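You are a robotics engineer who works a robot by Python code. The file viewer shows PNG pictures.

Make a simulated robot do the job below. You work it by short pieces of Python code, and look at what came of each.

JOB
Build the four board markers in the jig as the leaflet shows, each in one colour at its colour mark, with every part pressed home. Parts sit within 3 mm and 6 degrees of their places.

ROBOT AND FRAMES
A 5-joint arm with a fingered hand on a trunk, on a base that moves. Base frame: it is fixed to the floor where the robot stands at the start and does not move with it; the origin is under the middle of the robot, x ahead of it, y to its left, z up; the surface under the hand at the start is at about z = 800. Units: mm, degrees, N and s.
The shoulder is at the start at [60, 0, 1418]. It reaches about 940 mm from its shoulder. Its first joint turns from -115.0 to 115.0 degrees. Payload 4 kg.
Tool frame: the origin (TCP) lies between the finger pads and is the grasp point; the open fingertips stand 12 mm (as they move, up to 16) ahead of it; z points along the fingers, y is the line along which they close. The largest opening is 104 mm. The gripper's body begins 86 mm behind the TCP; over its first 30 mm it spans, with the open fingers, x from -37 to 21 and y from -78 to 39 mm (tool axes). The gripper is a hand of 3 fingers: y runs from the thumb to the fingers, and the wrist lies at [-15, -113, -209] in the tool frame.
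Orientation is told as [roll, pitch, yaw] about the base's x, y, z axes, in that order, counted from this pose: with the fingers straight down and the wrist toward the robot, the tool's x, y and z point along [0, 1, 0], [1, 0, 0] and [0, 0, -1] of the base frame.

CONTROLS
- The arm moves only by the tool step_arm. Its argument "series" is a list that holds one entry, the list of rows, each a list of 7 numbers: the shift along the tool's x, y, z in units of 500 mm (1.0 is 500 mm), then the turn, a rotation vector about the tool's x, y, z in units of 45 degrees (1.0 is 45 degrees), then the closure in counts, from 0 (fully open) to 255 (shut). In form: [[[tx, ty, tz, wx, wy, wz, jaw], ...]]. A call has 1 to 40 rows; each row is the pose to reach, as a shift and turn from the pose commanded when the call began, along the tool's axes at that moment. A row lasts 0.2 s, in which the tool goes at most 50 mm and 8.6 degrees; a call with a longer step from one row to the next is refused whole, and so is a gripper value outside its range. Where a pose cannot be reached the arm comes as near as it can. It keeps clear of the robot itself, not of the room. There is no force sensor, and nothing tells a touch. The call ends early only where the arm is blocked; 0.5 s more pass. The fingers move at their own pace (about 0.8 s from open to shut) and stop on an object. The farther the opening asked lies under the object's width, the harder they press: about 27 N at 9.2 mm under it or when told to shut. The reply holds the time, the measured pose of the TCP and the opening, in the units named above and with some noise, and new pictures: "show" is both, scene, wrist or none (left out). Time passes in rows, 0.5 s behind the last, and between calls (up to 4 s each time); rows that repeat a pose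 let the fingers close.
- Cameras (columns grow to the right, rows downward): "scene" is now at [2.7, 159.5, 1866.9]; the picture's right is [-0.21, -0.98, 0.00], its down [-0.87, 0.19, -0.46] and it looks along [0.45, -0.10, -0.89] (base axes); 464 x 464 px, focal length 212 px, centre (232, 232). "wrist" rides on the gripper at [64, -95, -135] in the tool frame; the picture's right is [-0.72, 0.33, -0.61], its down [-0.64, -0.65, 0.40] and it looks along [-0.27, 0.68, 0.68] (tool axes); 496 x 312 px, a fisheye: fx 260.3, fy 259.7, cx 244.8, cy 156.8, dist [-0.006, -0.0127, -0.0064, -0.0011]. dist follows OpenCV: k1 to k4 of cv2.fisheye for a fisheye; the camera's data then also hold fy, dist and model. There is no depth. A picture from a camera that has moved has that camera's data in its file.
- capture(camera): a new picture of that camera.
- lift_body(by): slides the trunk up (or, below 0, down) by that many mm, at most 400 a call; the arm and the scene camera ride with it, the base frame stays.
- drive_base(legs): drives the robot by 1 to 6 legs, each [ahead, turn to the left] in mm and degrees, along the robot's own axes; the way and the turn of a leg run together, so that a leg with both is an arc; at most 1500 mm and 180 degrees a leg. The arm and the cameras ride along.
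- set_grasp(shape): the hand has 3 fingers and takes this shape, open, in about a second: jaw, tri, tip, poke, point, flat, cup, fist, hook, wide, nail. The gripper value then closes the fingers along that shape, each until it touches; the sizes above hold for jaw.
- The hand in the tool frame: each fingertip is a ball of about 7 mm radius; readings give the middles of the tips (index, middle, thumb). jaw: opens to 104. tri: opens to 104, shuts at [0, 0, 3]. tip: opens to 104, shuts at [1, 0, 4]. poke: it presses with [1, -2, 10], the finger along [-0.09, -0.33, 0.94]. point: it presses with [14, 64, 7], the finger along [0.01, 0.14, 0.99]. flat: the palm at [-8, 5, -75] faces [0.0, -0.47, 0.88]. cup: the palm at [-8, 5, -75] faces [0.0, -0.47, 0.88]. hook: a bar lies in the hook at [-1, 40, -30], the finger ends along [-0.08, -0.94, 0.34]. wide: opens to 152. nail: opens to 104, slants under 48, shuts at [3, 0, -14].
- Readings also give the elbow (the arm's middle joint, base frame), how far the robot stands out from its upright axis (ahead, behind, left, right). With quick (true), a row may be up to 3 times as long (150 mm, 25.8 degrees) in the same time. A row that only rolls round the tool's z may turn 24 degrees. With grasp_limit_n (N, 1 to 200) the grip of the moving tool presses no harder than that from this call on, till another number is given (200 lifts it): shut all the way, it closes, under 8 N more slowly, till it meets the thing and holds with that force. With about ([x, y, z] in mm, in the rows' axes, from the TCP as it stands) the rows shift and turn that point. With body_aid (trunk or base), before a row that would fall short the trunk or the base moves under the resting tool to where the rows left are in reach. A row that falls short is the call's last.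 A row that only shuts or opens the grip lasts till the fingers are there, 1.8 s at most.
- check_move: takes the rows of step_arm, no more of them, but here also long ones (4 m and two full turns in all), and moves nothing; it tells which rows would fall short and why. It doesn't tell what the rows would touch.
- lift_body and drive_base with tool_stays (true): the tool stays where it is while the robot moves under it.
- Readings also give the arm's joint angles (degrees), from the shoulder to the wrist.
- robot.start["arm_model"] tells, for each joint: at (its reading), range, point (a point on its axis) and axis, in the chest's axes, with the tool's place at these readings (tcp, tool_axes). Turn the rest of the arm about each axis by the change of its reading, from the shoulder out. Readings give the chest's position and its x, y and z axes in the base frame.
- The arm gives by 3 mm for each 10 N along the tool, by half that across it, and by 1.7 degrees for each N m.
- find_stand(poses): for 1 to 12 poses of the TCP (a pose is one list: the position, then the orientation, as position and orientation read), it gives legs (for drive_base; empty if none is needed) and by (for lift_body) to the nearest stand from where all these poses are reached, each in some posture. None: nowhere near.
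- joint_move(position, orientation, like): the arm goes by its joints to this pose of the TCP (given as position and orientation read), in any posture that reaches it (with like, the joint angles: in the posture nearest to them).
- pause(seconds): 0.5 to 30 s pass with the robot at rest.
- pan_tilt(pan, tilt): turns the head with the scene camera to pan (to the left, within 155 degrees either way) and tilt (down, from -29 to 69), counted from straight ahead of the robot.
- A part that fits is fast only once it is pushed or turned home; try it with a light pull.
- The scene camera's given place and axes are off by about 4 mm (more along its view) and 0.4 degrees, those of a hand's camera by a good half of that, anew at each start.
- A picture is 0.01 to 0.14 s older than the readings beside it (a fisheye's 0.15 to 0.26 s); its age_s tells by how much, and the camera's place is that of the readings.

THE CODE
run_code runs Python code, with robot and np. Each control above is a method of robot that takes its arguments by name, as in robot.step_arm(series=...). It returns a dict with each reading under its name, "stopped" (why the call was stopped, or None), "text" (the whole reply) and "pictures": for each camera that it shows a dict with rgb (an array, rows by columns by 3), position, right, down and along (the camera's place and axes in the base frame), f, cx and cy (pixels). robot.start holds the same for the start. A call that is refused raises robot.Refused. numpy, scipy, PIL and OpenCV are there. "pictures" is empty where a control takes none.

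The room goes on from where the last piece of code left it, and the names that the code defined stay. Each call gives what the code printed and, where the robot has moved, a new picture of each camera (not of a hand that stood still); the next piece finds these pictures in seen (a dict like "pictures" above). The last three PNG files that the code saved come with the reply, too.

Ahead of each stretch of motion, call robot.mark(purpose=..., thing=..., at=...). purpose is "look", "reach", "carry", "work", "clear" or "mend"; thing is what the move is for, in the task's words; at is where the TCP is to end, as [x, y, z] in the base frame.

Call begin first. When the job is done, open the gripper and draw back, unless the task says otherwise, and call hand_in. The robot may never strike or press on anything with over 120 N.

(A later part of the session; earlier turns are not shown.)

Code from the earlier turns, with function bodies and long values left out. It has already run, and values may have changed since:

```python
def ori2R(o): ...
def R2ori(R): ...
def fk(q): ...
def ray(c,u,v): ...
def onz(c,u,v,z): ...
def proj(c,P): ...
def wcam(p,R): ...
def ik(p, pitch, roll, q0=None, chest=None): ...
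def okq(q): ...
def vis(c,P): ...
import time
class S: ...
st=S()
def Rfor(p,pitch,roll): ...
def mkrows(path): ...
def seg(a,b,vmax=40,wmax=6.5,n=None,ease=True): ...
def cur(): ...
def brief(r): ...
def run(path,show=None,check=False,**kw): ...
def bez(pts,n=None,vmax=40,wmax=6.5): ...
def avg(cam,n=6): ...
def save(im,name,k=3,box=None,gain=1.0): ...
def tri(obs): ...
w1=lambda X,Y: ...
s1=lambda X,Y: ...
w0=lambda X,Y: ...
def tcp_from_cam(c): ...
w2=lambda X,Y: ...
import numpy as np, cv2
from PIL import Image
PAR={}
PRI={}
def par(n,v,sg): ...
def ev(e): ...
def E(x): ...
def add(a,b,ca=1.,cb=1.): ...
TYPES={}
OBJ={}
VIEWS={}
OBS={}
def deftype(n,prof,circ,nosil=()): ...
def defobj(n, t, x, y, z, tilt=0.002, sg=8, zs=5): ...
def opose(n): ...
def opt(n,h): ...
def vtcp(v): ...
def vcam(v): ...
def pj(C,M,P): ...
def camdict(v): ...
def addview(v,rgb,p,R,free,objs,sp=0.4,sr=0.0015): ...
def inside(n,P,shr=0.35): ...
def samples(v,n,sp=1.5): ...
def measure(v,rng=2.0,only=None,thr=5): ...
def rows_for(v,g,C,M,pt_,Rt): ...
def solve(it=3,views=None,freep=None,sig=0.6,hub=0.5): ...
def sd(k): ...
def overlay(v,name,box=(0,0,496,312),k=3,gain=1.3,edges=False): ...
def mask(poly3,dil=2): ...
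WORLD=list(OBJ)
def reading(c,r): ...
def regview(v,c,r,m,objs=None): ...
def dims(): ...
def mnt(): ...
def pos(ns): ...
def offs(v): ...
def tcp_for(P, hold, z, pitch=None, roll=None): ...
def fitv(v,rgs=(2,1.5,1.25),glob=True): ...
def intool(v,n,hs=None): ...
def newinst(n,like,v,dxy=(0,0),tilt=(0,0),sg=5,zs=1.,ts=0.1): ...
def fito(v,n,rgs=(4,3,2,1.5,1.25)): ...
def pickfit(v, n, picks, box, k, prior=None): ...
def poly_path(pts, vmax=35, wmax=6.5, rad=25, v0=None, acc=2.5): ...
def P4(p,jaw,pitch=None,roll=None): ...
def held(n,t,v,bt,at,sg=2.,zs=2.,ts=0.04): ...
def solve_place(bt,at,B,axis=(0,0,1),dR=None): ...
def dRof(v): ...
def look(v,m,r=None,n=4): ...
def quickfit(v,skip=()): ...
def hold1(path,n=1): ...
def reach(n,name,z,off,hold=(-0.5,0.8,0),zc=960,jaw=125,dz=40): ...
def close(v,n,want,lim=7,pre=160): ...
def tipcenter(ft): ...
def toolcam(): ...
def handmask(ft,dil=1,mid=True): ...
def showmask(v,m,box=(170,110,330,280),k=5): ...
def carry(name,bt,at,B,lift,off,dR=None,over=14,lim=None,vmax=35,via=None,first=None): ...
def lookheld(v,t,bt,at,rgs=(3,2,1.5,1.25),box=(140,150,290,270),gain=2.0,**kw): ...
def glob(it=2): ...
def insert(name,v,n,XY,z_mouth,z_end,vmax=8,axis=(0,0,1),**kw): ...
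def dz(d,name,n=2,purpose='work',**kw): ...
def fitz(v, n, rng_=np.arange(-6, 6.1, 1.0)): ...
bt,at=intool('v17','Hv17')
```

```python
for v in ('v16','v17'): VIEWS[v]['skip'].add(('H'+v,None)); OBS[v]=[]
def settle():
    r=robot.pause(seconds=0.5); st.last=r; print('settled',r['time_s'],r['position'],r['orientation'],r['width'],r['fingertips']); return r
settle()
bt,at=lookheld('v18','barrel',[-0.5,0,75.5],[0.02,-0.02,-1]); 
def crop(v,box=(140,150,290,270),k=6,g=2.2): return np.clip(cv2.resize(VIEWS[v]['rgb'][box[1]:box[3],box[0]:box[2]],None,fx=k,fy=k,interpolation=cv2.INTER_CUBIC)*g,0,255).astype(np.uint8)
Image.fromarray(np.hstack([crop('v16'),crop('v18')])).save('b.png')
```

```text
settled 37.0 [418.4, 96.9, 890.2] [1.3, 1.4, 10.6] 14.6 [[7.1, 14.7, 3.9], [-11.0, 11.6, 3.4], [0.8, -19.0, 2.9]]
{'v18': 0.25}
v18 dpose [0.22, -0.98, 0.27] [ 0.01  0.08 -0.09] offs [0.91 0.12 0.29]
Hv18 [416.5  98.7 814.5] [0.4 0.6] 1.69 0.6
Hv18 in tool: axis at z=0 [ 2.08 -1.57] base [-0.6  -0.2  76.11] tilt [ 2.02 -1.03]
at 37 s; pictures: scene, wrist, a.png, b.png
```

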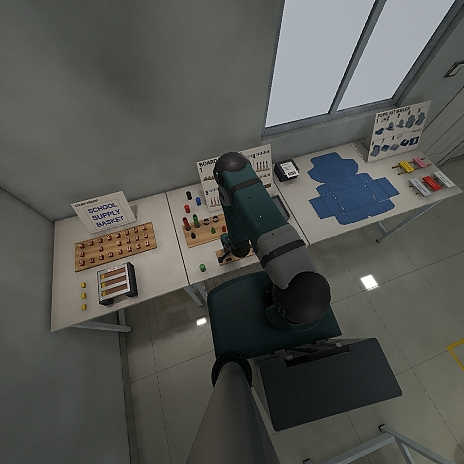

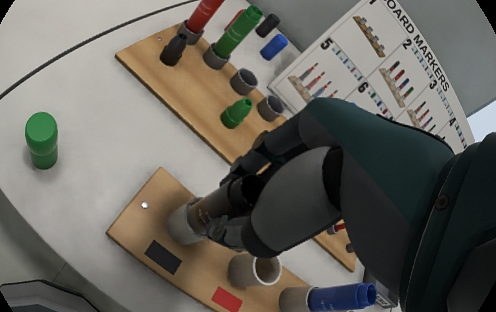

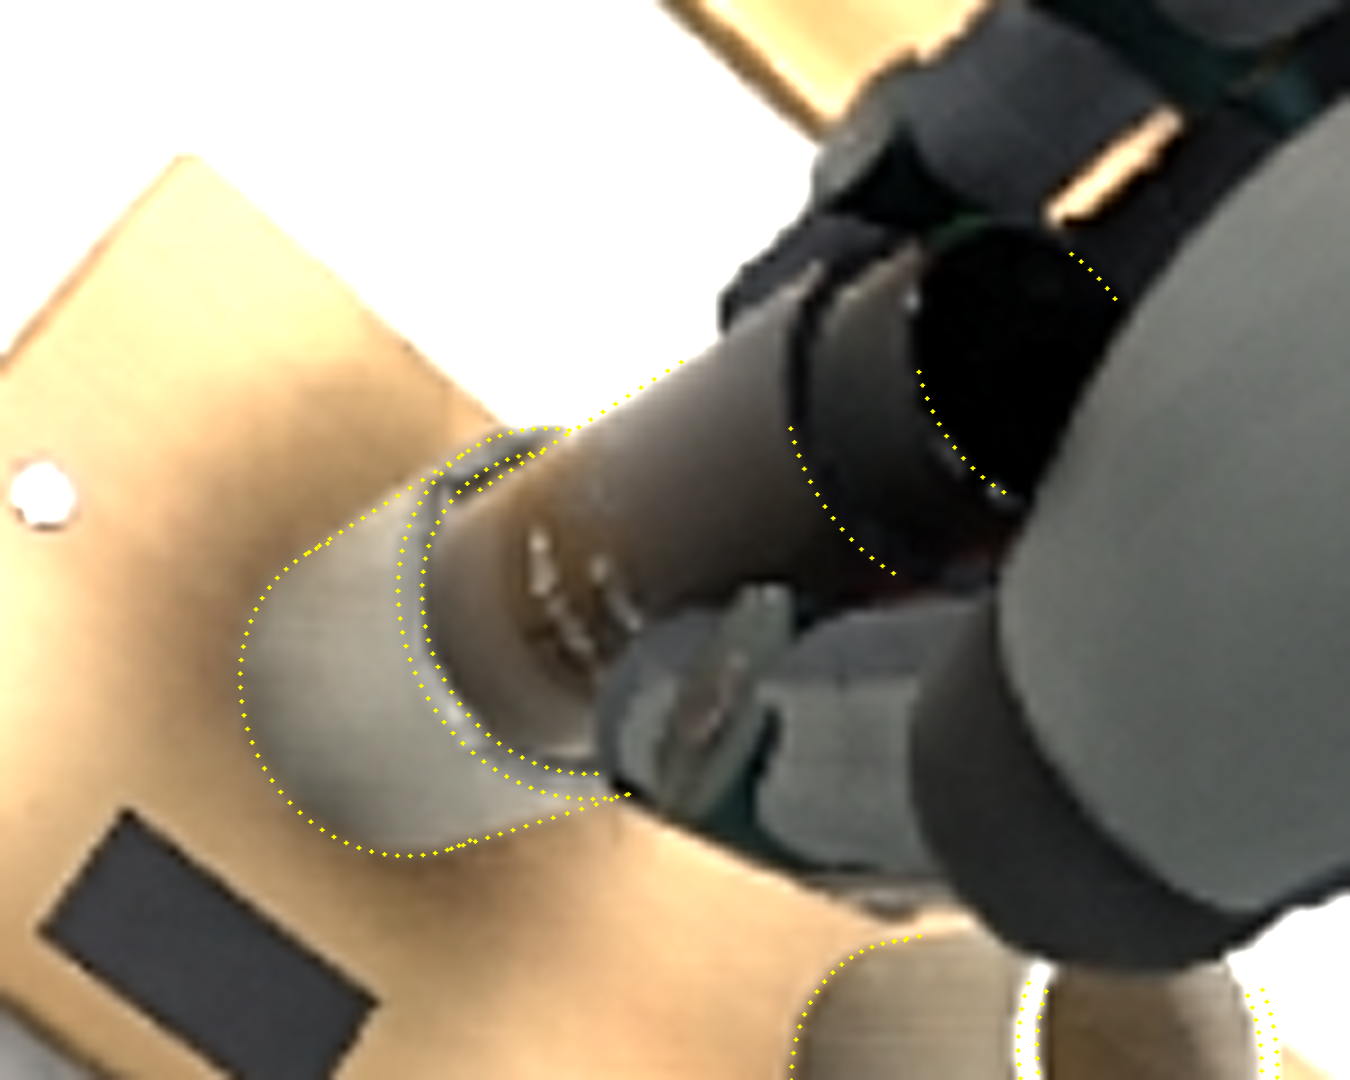

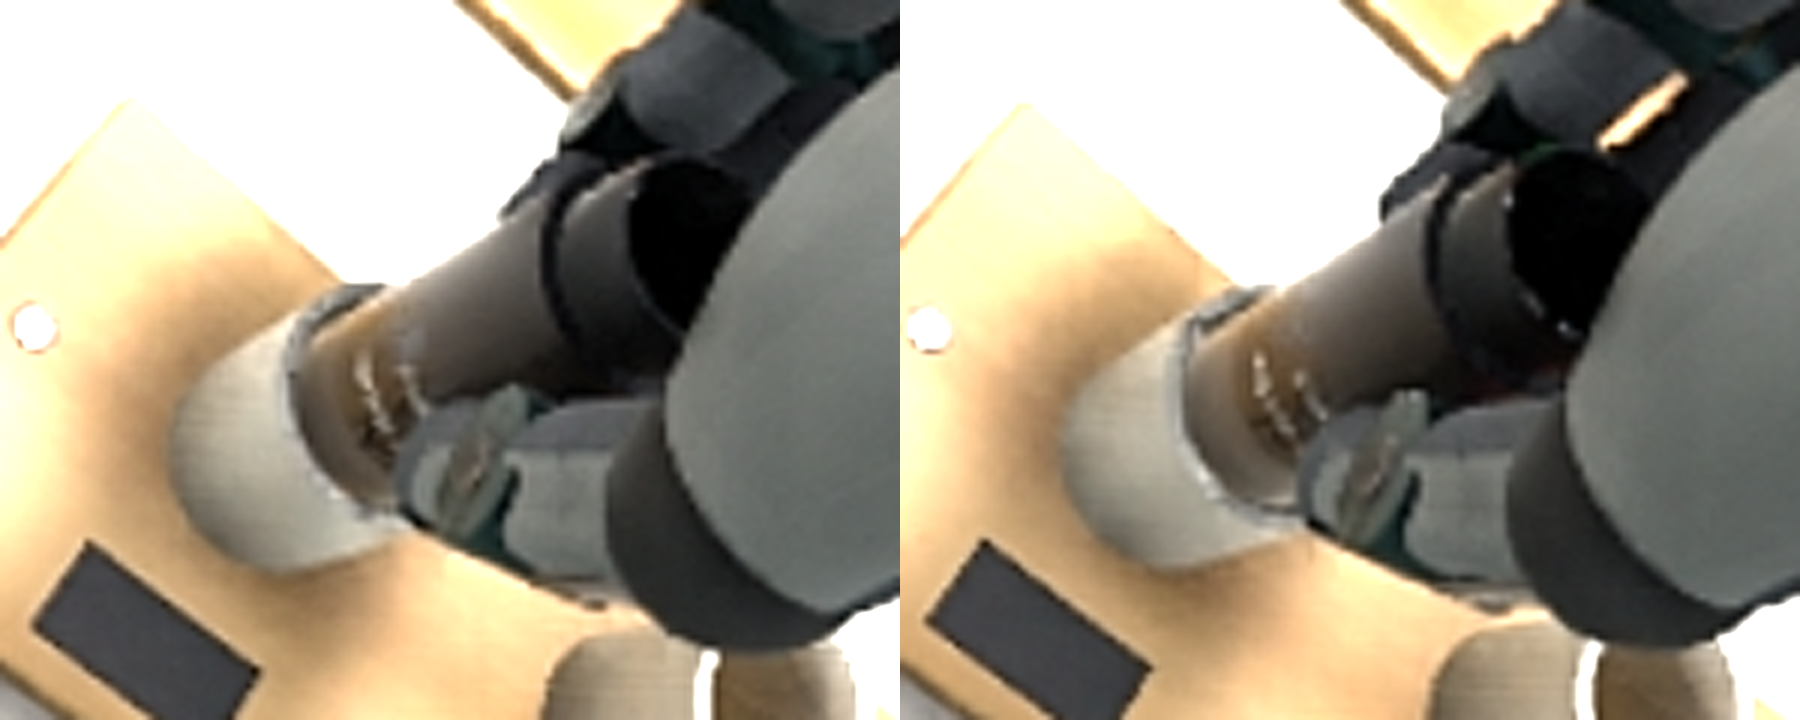

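```python
VIEWS['v18']['skip'].add(('Hv18',None)); measure('v18',1.25)
tgt=st.p+[0.7,0,-7]; robot.mark(purpose='work',thing='black barrel',at=tgt.tolist())
run(seg(cur(),(tgt,st.pitch,st.roll,255),n=3))
def release(name,zc,jaw=125,up=2,nxt=None):
    p0=st.p.copy(); tgt=np.r_[p0[:2],zc]; robot.mark(purpose='clear',thing=name,at=tgt.tolist())
    path=[(p0+[0,0,up/2],st.pitch,st.roll,jaw),(p0+[0,0,up],st.pitch,st.roll,jaw)]
    return path
def go_next(name0,n,name,z,off,hold,zc,jaw=125,up=2,rad=30,zc2=None):
    pre=release(name0,zc,jaw,up); run(pre)
    tgt=tcp_for(opose(n)[0],hold,z)-np.array(off)
    pts=[cur(),(np.r_[st.p[:2],zc],st.pitch,st.roll,jaw),P4(np.r_[tgt[:2],zc2 or zc],jaw),P4(tgt,jaw)]
    robot.mark(purpose='reach',thing=name,at=tgt.tolist()); return run(poly_path(pts,vmax=40,rad=rad,acc=3.5))
def lookfree(v,n=None,show=True):
    settle(); look(v,handmask(st.last['fingertips'])); quickfit(v)
    if n: intool(v,n)
    if show: overlay(v,'a.png')
b=opose('sK')[0]; defobj('jbK','barrel',b[0],b[1],b[2],tilt=0.02,sg=1,zs=1); WORLD.append('jbK')
go_next('black barrel','bG','green barrel',887,(2,0.8,0.5),(-0.3,-1.5,0),968)
lookfree('v19','bG')
```

```text
{'time_s': 38.1, 'position': [418.2, 97.2, 884.3], 'orientation': [1.3, 1.4, 10.6], 'width': 15.4, 'joint angles': [-12.6, 79.4, 0.0, 119.3, 0.0, -54.3, 2.5], 'chest position': [-0.3, 1.5, 1417.6], 'stopped': None}
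  err [-0.5 -0.4  1. ] [-0.  -0.  -0.1]
{'time_s': 39.0, 'position': [419.6, 97.9, 885.1], 'orientation': [1.4, 1.5, 10.7], 'width': 44.6, 'joint angles': [-12.7, 79.1, 0.0, 119.5, 0.0, -54.2, 2.5], 'chest position': [-0.2, 1.7, 1417.4], 'stopped': None}
  err [ 0.9  0.3 -0.2] [ 0.   0.1 -0. ]
{'time_s': 42.4, 'position': [625.3, 228.8, 886.1], 'orientation': [0.0, 0.0, 20.7], 'width': 52.0, 'joint angles': [-20.7, 83.8, 0.0, 76.6, 0.0, -17.3, 0.0], 'chest position': [-0.2, 1.8, 1417.5], 'stopped': None}
  err [ 0.6  1.  -0.4] [0.  0.  0.2]
settled 42.9 [625.4, 228.7, 886.1] [0.0, 0.0, 20.7] 52.0 [[5.3, 33.8, 4.4], [-11.1, 31.9, 3.8], [0.0, -35.1, 3.2]]
{'v19': 0.16}
v19 dpose [0.36, -0.6, -0.11] [ 0.01  0.02 -0.  ] offs [0.62 1.86 0.11]
bG in tool: axis at z=0 [-1.74 -0.53] base [-1.91 -0.56 79.46] tilt [0.13 0.03]
at 43 s; pictures: scene, wrist, a.png
```

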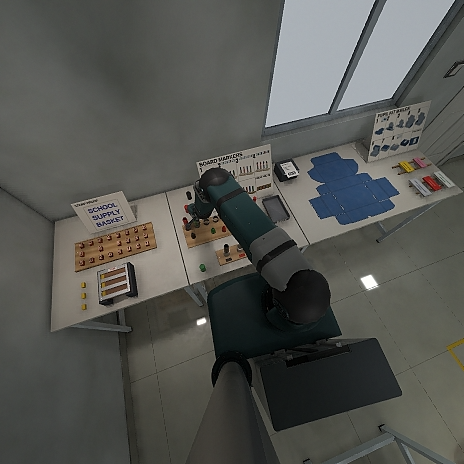

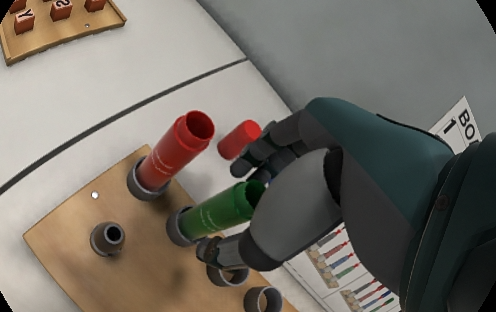

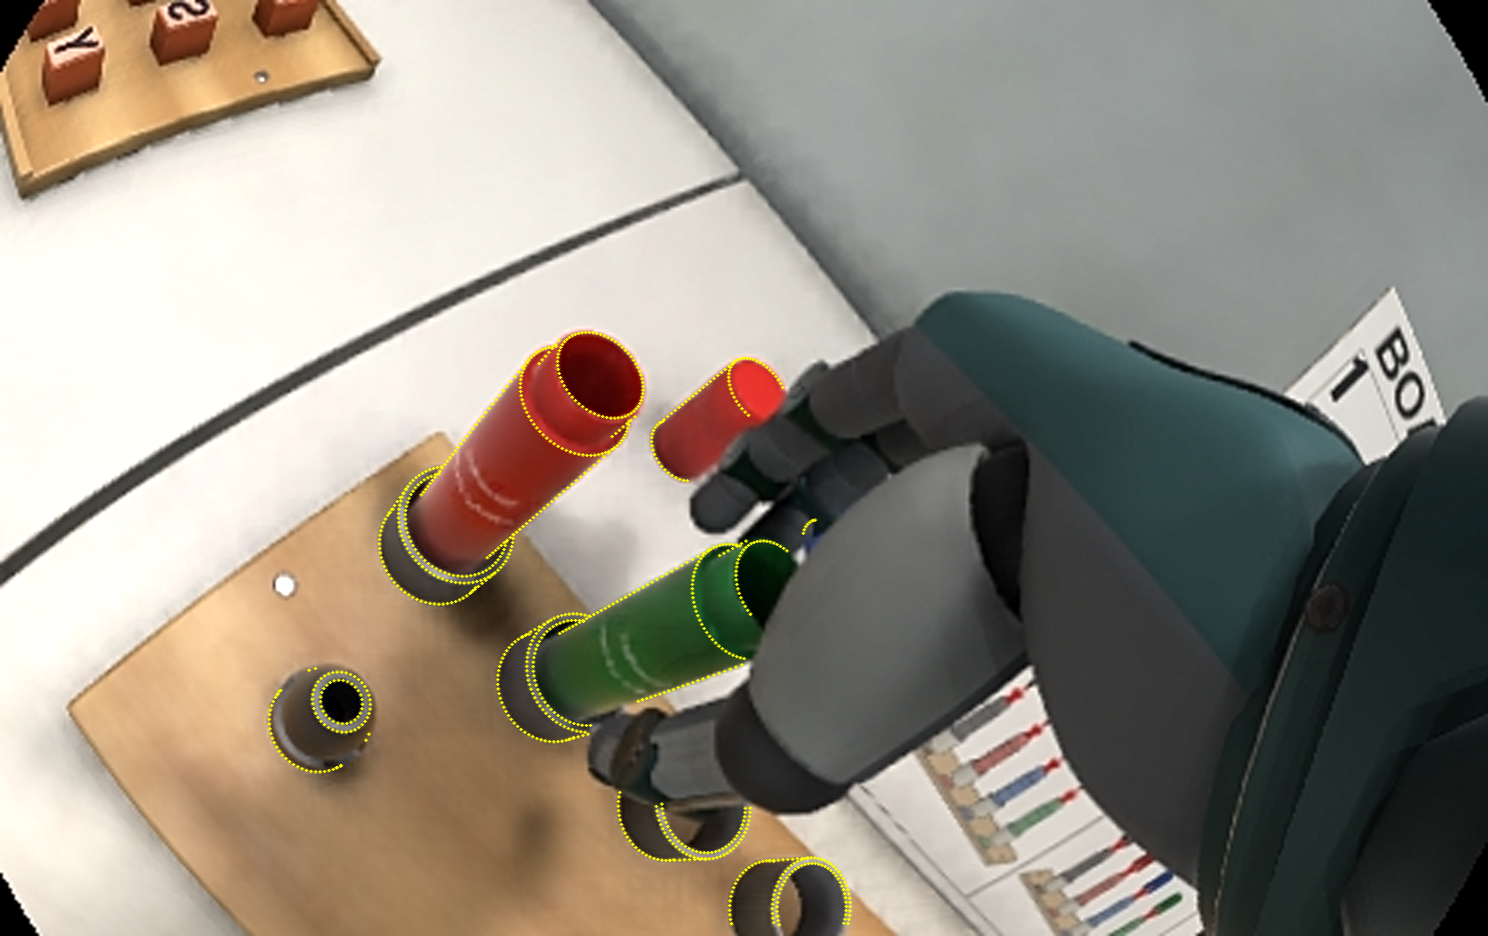

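```python
def clearance(path,heldp=None,ignore=(),halfw=None):
    # heldp=(bt,at,length,radius); returns worst gaps of hand and part to the standing parts
    worst={}
    prev=cur(); dense=[]
    for b in path:
        for t in (.5,1): dense.append((prev[0]*(1-t)+b[0]*t,prev[1]*(1-t)+b[1]*t,prev[2]*(1-t)+b[2]*t,b[3]))
        prev=b
    for p,pi,ro,j in dense:
        R=Rfor(p,pi,ro)[0]; h=(halfw or 52*(1-j/255))+7
        Sx=[]
        for x in (6,-11): Sx+=[(x,h,3,8),(x,h+10,-18,10),(x,h+14,-40,11),(x,40,-70,14)]
        Sx+=[(0,-h,3,8),(0,-h-8,-15,10),(0,-h-14,-35,13),(0,-45,-60,20),(-8,-20,-100,45),(64,-95,-135,25)]
        tags=['hand']*len(Sx)
        if heldp is not None:
            bt,at,L,rr=heldp
            for s_ in np.linspace(0,L,8): Sx.append((*(np.array(bt)+np.array(at)*s_),-rr)); tags.append('part')
        Sx=np.array(Sx,float); P=p+Sx[:,:3]@R.T
        for n in WORLD:
            if n in ignore: continue
            b=opose(n)[0]; pr=TYPES[OBJ[n]['t']]['prof']; r_=max(ev(a) for a,z in pr); top=b[2]+ev(pr[-1][1])
            dr=np.linalg.norm(P[:,:2]-b[:2],axis=1)-r_; dzz=P[:,2]-top
            d=np.where(Sx[:,3]>0,np.hypot(np.maximum(dr,0),np.maximum(dzz,0))-Sx[:,3],np.hypot(np.maximum(dr+Sx[:,3],0),np.maximum(dzz,0)))
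            i=d.argmin(); k=(n,tags[i])
            if d[i]<worst.get(k,(1e9,))[0]: worst[k]=(round(float(d[i]),1),p.round().tolist())
    out=sorted(worst.items(),key=lambda kv:kv[1][0])[:4]; print('gaps',out); return out[0][1][0]
def carry(name,bt,at,B,lift,off,dR=None,over=14,lim=None,vmax=35,via=None,first=None,size=(105,13),ignore=(),ming=5,halfw=13,axis=(0,0,1),r0=None):
    p,pi,ro=solve_place(bt,at,B,axis,dR=dR); tgt=p-np.array(off); p0=st.p.copy(); j=st.jaw
    pts=[cur(),(p0+[0,0,lift],st.pitch,st.roll,j)]
    if via is not None: pts.append((np.array(via,float),(st.pitch+pi)/2,(st.roll+ro)/2,j))
    pts+=[(tgt+[0,0,over],pi,ro,j),(tgt,pi,ro,j)]
    rad=[r0 or min(35,lift/2)]+([60] if via is not None else [])+[over]
    path=(first or [])+poly_path(pts,vmax=vmax,rad=rad,acc=4)
    g=clearance(path,(bt,at,*size),ignore,halfw)
    if g<ming: raise Exception('too near')
    robot.mark(purpose='carry',thing=name,at=tgt.tolist()); r=run(path,**({'grasp_limit_n':lim} if lim else {})); return r
def afterclose(bt,at,zg=3):
    c,rr=tipcenter(st.last['fingertips']); print('tipcenter',c.round(2),round(rr,1)); a=np.r_[c+[0.3,-0.6],zg]-bt; return bt,a/np.linalg.norm(a)
bt,at=close('v19','bG',(-0.2,-1.8)); WORLD.remove('bG'); bt,at=afterclose(bt,at); print(bt,at)
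B=opose('sG')[0].copy(); B[2]=858
carry('green barrel',bt,at,B,72,(0,0.5,1.2),lim=12,via=(510,-50,955),ignore=['hbG'])
settle(); bt,at=lookheld('v20','barrel',bt,at); pos(['sG']); print(tipcenter(st.last['fingertips']))
```

```text
shift [-1.54  1.27  0.  ]
{'time_s': 44.8, 'position': [628.4, 228.1, 887.1], 'orientation': [0.1, 0.1, 20.2], 'width': 18.9, 'joint angles': [-20.5, 84.0, 0.0, 76.0, 0.0, -17.0, 0.2], 'chest position': [-0.1, 1.8, 1417.5], 'stopped': None}
  err [2.  1.3 0.6] [ 0.1  0.1 -0.1]
[[6.0, 16.8, 4.5], [-11.0, 13.2, 3.3], [0.3, -21.4, 3.7]]
tipcenter [ 1.1  -1.99] 19.4
[-0.36724163 -1.83377937 79.46181526] [ 0.02308859 -0.00993827 -0.99968402]
gaps [(('sG', 'part'), (5.4, [448.0, -127.0, 936.0])), (('hbK', 'part'), (22.5, [626.0, 227.0, 889.0])), (('hbR', 'part'), (26.1, [626.0, 227.0, 891.0])), (('kR', 'part'), (27.9, [559.0, 66.0, 956.0]))]
{'time_s': 48.7, 'position': [448.2, -127.3, 939.7], 'orientation': [1.4, 0.3, -22.3], 'width': 16.4, 'joint angles': [20.5, 69.4, 0.0, 122.4, 0.0, -48.5, 2.3], 'chest position': [-0.1, 1.7, 1417.5], 'stopped': None}
  err [0.5 0.1 3.5] [-0.  -0.3  0.1]
settled 49.2 [448.0, -127.6, 939.8] [1.3, 0.3, -22.3] 16.4 [[5.7, 16.2, 4.5], [-11.0, 13.2, 3.3], [-0.7, -19.3, 2.7]]
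{'v20': 0.18}
v20 dpose [-0.3, -0.7, -0.67] [ 0.19  0.09 -0.06] offs [0.54 0.04 2.5 ]
Hv20 [ 446.8 -125.5  859.4] [-0.2 -0.6] 0.43 0.51
Hv20 in tool: axis at z=0 [ 0.2  -1.97] base [-1.02 -1.44 79.32] tilt [ 0.88 -0.38]
sG [ 445.9 -124.5  811.4] [-0.  0.] 0.0 0.0
(array([ 0.19449577, -1.1343598 ]), np.float64(18.187649834900924))
at 49 s; pictures: scene, wrist, a.png
```

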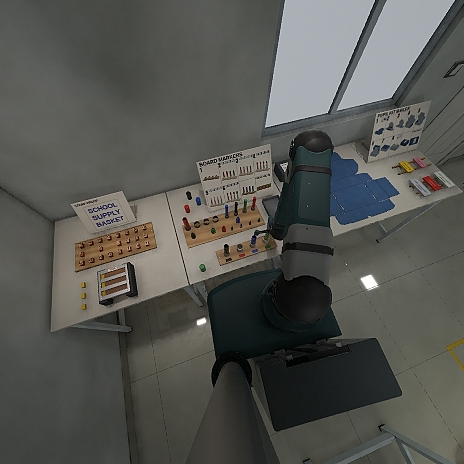

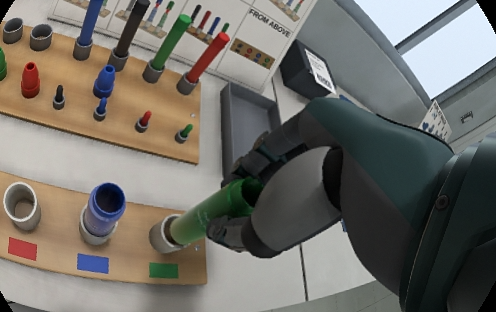

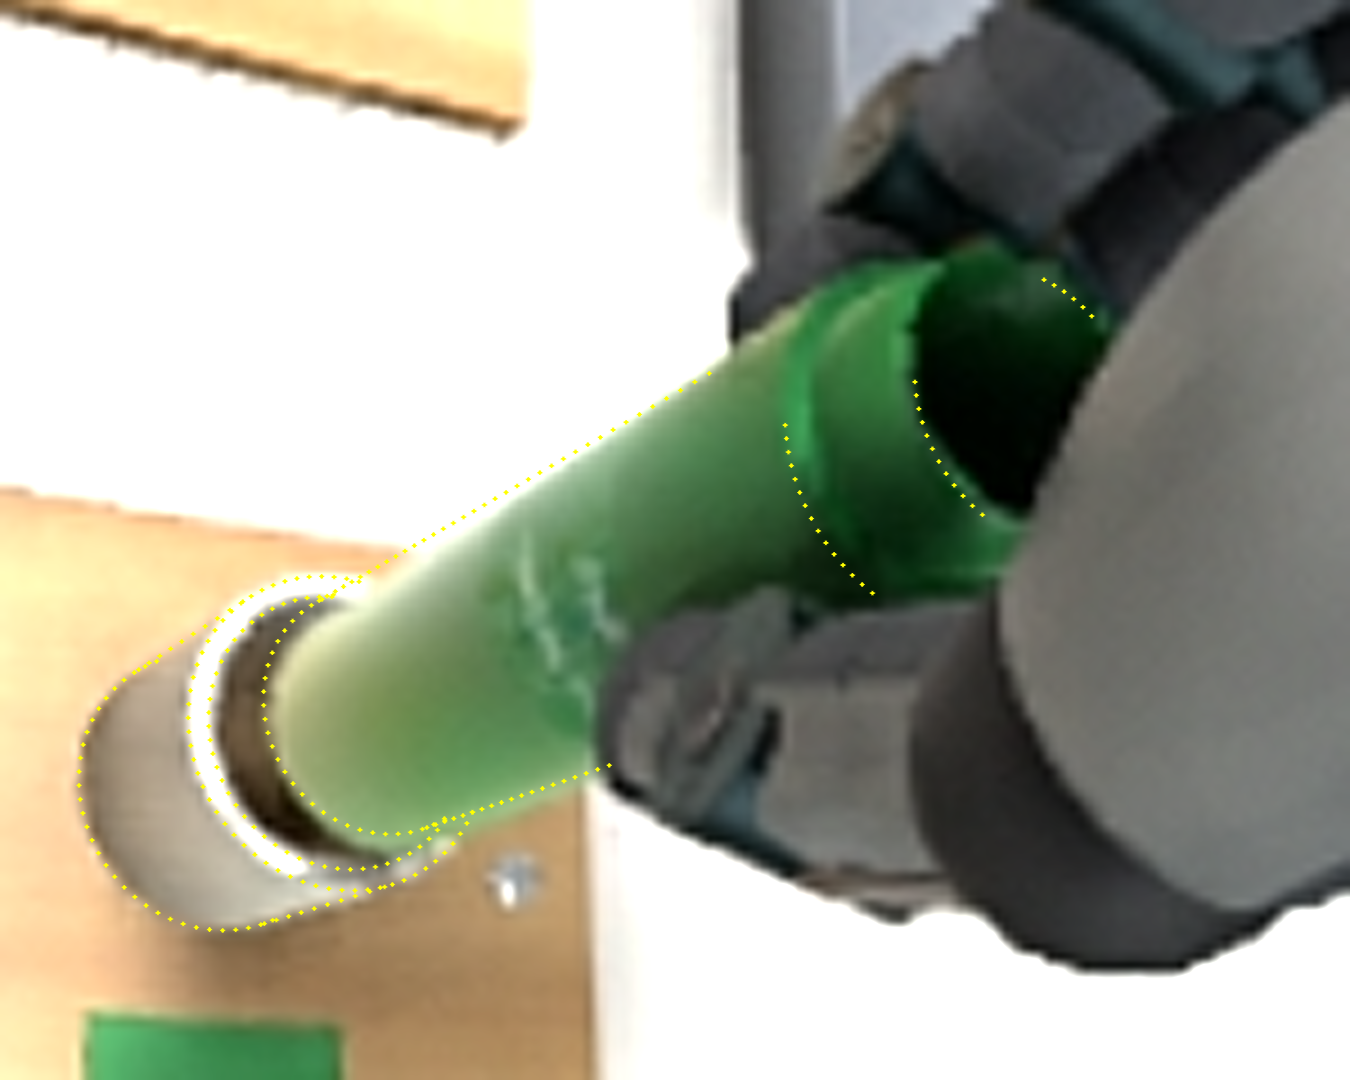

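```python
def score(v,n):
    measure(v,1.0,only=[n]); return sum((g['w']*np.exp(-(((g['e']-g['uv'])*g['n']).sum(1)/.45)**2/2)).sum() for g in OBS[v] if g['o']==n)
def multifit(v,n,ds=(-2.2,0,2.2),rgs=(2,1.5,1.25),top=True):
    ks=[n+'.'+x for x in ('x','y','z','tx','ty')]; x0=[PRI[k][0] for k in ks]; V=VIEWS[v]; allobs=OBS[v]; OBS[v]=[]; res=[]
    keep=V['objs']; b0=opose(n)[0]; V['objs']=[m for m in keep if np.linalg.norm(opose(m)[0][:2]-b0[:2])<60]
    C=vcam(v)[0]; d=(b0-C)[:2]; d/=np.linalg.norm(d); l=np.array([-d[1],d[0]]); L=max(20,vtcp(v)[0][2]-b0[2])
    for a in ds:
        for b in ds:
            dd=a*d+b*l
            for k,x in zip(ks,np.array(x0)+[dd[0],dd[1],0,-dd[0]/L*top,-dd[1]/L*top]): PAR[k]=x
            for rg in rgs: measure(v,rg,only=[n]); solve(1,views=[v],freep=lambda k:k.startswith(n+'.'))
            res.append((score(v,n)-.5*sum(((PAR[k]-PRI[k][0])/PRI[k][1])**2 for k in ks),[PAR[k] for k in ks]))
    res.sort(key=lambda r:-r[0])
    for r_ in res[:5]: print(round(r_[0],1),np.round(r_[1][:3],1),np.degrees(r_[1][3:]).round(1))
    for k,x in zip(ks,res[0][1]): PAR[k]=x
    V['objs']=keep; OBS[v]=allobs; fito(v,n,(1.25,1.25))
def chroma(v,k=1.0):
    f=VIEWS[v]['rgb']; Y=f@np.array([.299,.587,.114],np.float32); VIEWS[v]['ch']=np.stack([Y,k*(f[...,0]-Y),k*(f[...,2]-Y)],0)
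t0=time.time(); chroma('v20',1.0); multifit('v20','Hv20'); print(time.time()-t0); bt,at=intool('v20','Hv20'); overlay('v20','a.png',(140,150,290,270),9,1.4);
```

```text
64.0 [ 445.1 -126.3  859.6] [ 1.3 -0.1]
63.5 [ 445.1 -126.3  859.6] [1.3 0. ]
58.9 [ 445.  -126.1  860.3] [0.9 0.3]
28.8 [ 447.3 -125.6  860.8] [-0.9 -0.2]
27.4 [ 446.8 -124.4  860.5] [-0.6 -0.9]
Hv20 [ 445.1 -126.3  859.7] [ 1.4 -0. ] 0.3 0.39
1.3358490467071533
Hv20 in tool: axis at z=0 [ 0.44 -1.59] base [-2.37 -2.79 79.01] tilt [2.03 0.87]
at 49 s; pictures: a.png
```

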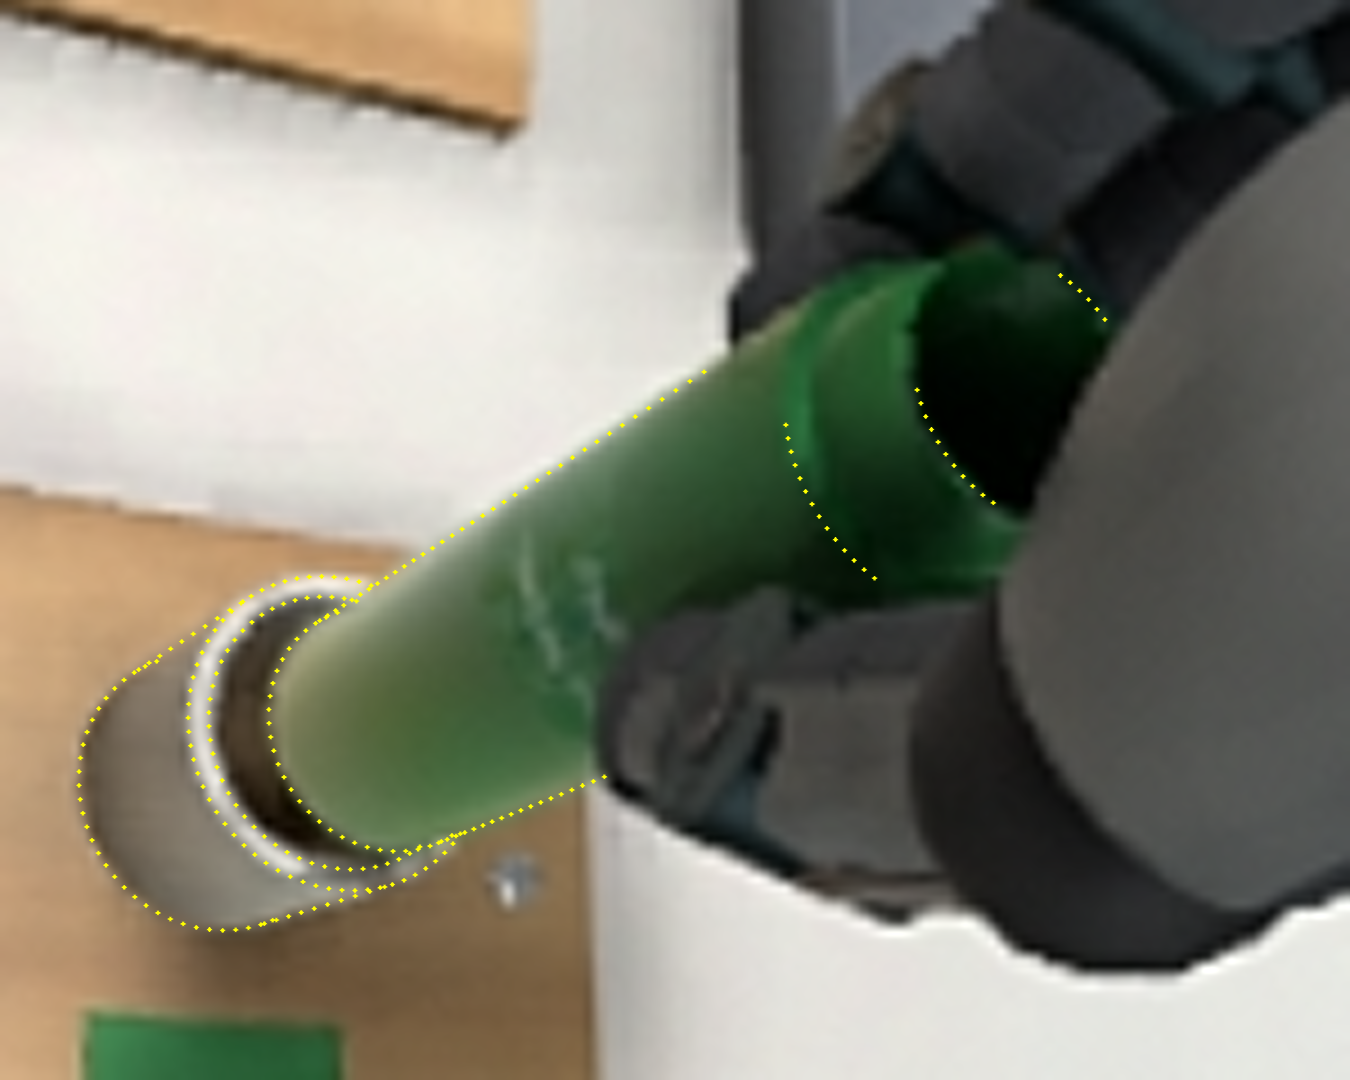

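```python
def lookheld(v,t,bt,at,box=(140,150,290,270),gain=1.6,ds=(-2.2,0,2.2),top=True,k=9,**kw):
    look(v,handmask(st.last['fingertips'])); n='H'+v; held(n,t,v,bt,at,**kw); quickfit(v,[n]); chroma(v,1.0); multifit(v,n,ds,top=top); chroma(v,.5); o=intool(v,n); overlay(v,'a.png',box,k,gain); return o
glob(1); pos(['sG','Hv20','jbB'])
bt,at=insert('green barrel','v20','Hv20',opose('sG')[0],853.5,PAR['zj']-3)
settle(); look('v21',handmask(st.last['fingertips'])); held('Hv21','barrel','v21',bt,at); VIEWS['v21']['skip'].add(('Hv21',None)); fitv('v21',(1.75,1.25),glob=False); VIEWS['v21']['skip'].clear(); overlay('v21','b.png',(140,150,290,270),6,1.6); VIEWS['v21']['skip'].add(('Hv21',None))
print('base z',(vtcp('v21')[0]+vtcp('v21')[1]@bt).round(1))
assert offs('v21')[2]<7
b=opose('sG')[0]; defobj('jbG','barrel',b[0],b[1],b[2],tilt=0.02,sg=1,zs=1); WORLD.append('jbG')
go_next('green barrel','bR','red barrel',887,(1,1.8,0.3),(-0.3,-1.8,0),970)
lookfree('v22','bR')
```

```text
glob 1.4 [('v18', 0.23), ('v19', 0.16), ('v20', 0.18)]
mount [-3.01, -0.35, -1.28] [0.44, 0.45, 0.75] [-0.19  0.27 -0.11] 0.0
sG [ 446.  -124.6  811.6] [-0.  0.] 0.48 0.48
Hv20 [ 445.1 -126.3  859.7] [ 1.3 -0. ] 0.55 0.61
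jbB [435.6 -49.9 811.5] [ 0.7 -0.3] 0.54 0.52
Hv20 in tool: axis at z=0 [ 0.02 -1.44] base [-2.76 -2.68 79.03] tilt [2.01 0.89]
corr [-1.    1.7  -6.16] -1.26 0.76
{'time_s': 51.7, 'position': [445.5, -125.0, 888.7], 'orientation': [1.9, -1.0, -23.0], 'width': 15.7, 'joint angles': [20.5, 78.7, 0.0, 115.6, 0.0, -52.4, 3.2], 'chest position': [-0.3, -0.5, 1418.8], 'stopped': None}
  err [-1.2  0.7  3.6] [-0.1 -0.3 -0.1]
[[6.6, 15.3, 3.8], [-10.0, 12.1, 4.0], [-0.7, -19.3, 2.7]]
settled 52.2 [445.5, -125.1, 888.5] [1.9, -1.1, -23.1] 16.4 [[6.6, 15.3, 3.8], [-10.0, 12.1, 4.0], [0.6, -18.2, 2.9]]
{'v21': 0.19}
v21 dpose [0.44, 0.37, -0.34] [ 0.14  0.05 -0.05] offs [0.38 0.3  3.77]
base z [ 446.  -124.6  809.8]
{'time_s': 53.1, 'position': [444.0, -125.3, 886.0], 'orientation': [2.0, -0.9, -23.0], 'width': 38.1, 'joint angles': [20.4, 78.8, 0.0, 115.7, 0.0, -52.4, 3.2], 'chest position': [-0.2, -0.5, 1417.6], 'stopped': None}
  err [-2.7  0.4 -1.1] [ 0.1 -0.3 -0.1]
{'time_s': 57.4, 'position': [620.4, 282.5, 888.2], 'orientation': [0.1, 0.1, 25.2], 'width': 53.3, 'joint angles': [-25.4, 85.2, 0.0, 71.9, 0.0, -14.0, 0.2], 'chest position': [-0.1, -0.4, 1417.7], 'stopped': None}
  err [0.9 1.  1.5] [ 0.   0.1 -0.1]
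settled 57.9 [620.3, 282.5, 888.2] [0.1, 0.0, 25.2] 53.3 [[6.0, 32.8, 4.3], [-11.1, 33.0, 3.8], [0.4, -34.7, 2.5]]
{'v22': 0.17}
v22 dpose [0.22, 0.3, -0.44] [-0.02 -0.02  0.03] offs [0.84 1.67 0.51]
bR in tool: axis at z=0 [-0.28 -1.74] base [-0.51 -1.58 80.07] tilt [ 0.16 -0.12]
at 58 s; pictures: scene, wrist, b.png, a.png
```

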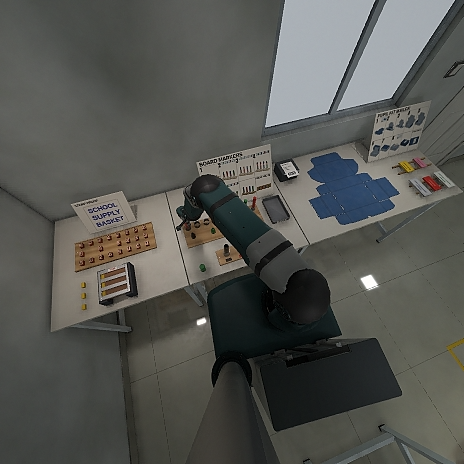

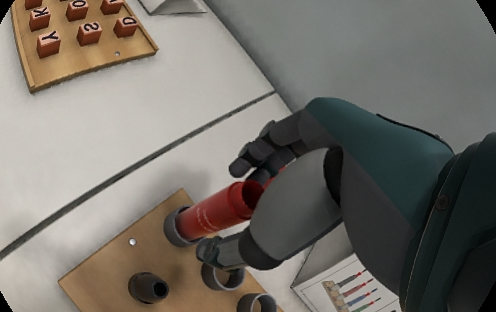

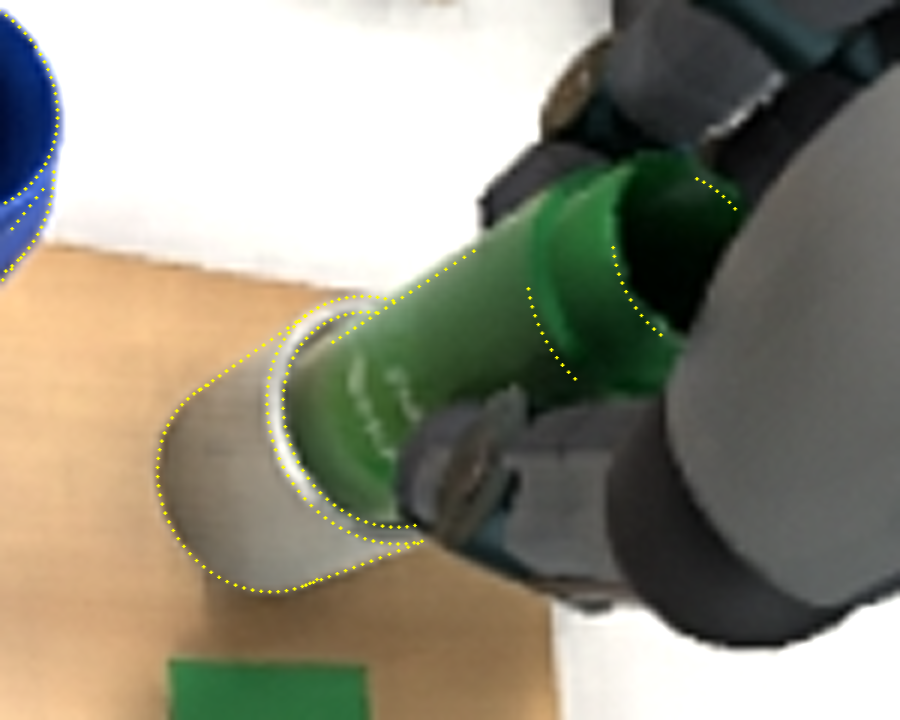

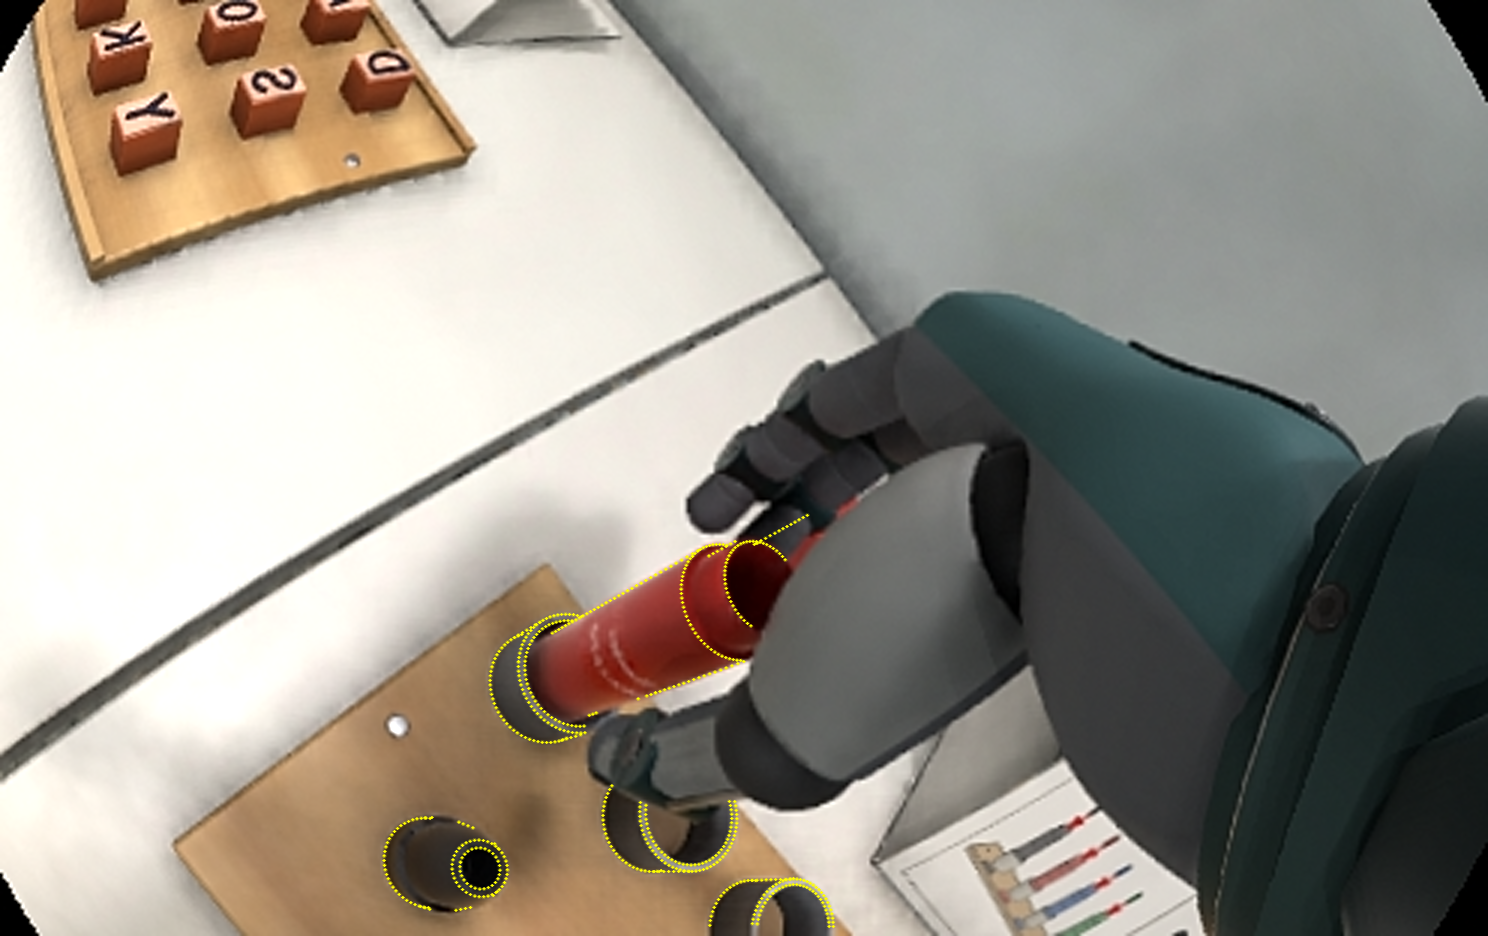

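```python
def close(v,n,want,lim=7,pre=160,dead=0.4):
    p,R=vtcp(v); b,a,_,_=opose(n); bt=R.T@(b-p); at=R.T@a; x0=bt-at*(bt[2]-3)/at[2]
    d=np.r_[x0[:2]-np.array(want),0]
    if np.linalg.norm(d)<dead: d*=0
    tgt=st.p+st.R@d; print('shift',d.round(2))
    r=run([(tgt,st.pitch,st.roll,pre)]*(2 if d.any() else 1)+[(tgt,st.pitch,st.roll,255)],grasp_limit_n=lim); print(r['fingertips']); return bt-d,at
bt,at=close('v22','bR',(-0.2,-1.8)); WORLD.remove('bR'); bt,at=afterclose(bt,at); print(bt,at)
B=opose('sR')[0].copy(); B[2]=858
carry('red barrel',bt,at,B,78,(0.3,0.3,1.8),lim=12,via=(520,80,960),ignore=['hbR','sR'])
settle(); bt,at=lookheld('v23','barrel',bt,at); pos(['sR']); print(tipcenter(st.last['fingertips']))
fito('v23',['jbK'],(2,1.5,1.25)); overlay('v23','b.png');
```

```text
shift [-0.  0.  0.]
{'time_s': 59.8, 'position': [620.4, 282.4, 888.2], 'orientation': [0.1, 0.1, 25.2], 'width': 19.1, 'joint angles': [-25.4, 85.2, 0.0, 71.9, 0.0, -14.1, 0.2], 'chest position': [0.0, -0.3, 1417.7], 'stopped': None}
  err [0.9 0.9 1.5] [ 0.   0.1 -0.1]
[[6.0, 15.4, 3.6], [-11.4, 12.2, 4.3], [-0.5, -23.2, 3.4]]
tipcenter [ 0.49 -3.52] 19.7
[-0.50641167 -1.57653022 80.06732577] [ 0.01674584 -0.03296241 -0.99931629]
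gaps [(('hbG', 'part'), (22.8, [619.0, 282.0, 903.0])), (('kG', 'part'), (32.1, [544.0, 129.0, 961.0])), (('kR', 'part'), (34.7, [527.0, 101.0, 960.0])), (('kK', 'part'), (37.8, [619.0, 282.0, 889.0]))]
{'time_s': 63.3, 'position': [432.6, 22.4, 938.1], 'orientation': [1.1, 1.6, -0.8], 'width': 17.1, 'joint angles': [-1.0, 69.9, 0.0, 127.0, 0.0, -52.3, 2.0], 'chest position': [0.0, -0.4, 1417.7], 'stopped': None}
  err [ 1.4 -0.3  1.9] [ 0.1 -0.3 -0.3]
settled 63.8 [432.9, 22.2, 938.4] [1.1, 1.6, -0.8] 17.1 [[6.7, 13.5, 3.4], [-11.4, 12.2, 4.3], [-1.2, -21.7, 2.9]]
{'v23': 0.23}
v23 dpose [-0.39, 0.59, -0.35] [ 0.06  0.02 -0.01] offs [1.41 0.59 1.86]
83.6 [428.8  21.3 858.7] [0.6 0.2]
82.9 [428.8  21.3 858.5] [0.6 0.2]
82.9 [428.8  21.3 858.5] [0.6 0.2]
27.2 [430.7  22.7 858.3] [-0.6 -0.8]
26.4 [428.5  24.5 858.7] [ 0.8 -1.3]
Hv23 [428.8  21.3 858.6] [0.6 0.2] 0.35 0.25
Hv23 in tool: axis at z=0 [-1.72 -2.97] base [-3.8  -1.59 79.4 ] tilt [ 1.5  -0.99]
sR [427.3  23.8 811.6] [-0. -0.] 0.0 0.0
(array([-1.19620723, -3.21434554]), np.float64(18.485654851879147))
jbK [417.4  97.5 811.7] [0.5 0.1] 0.72 0.34
at 64 s; pictures: scene, wrist, a.png, b.png
```

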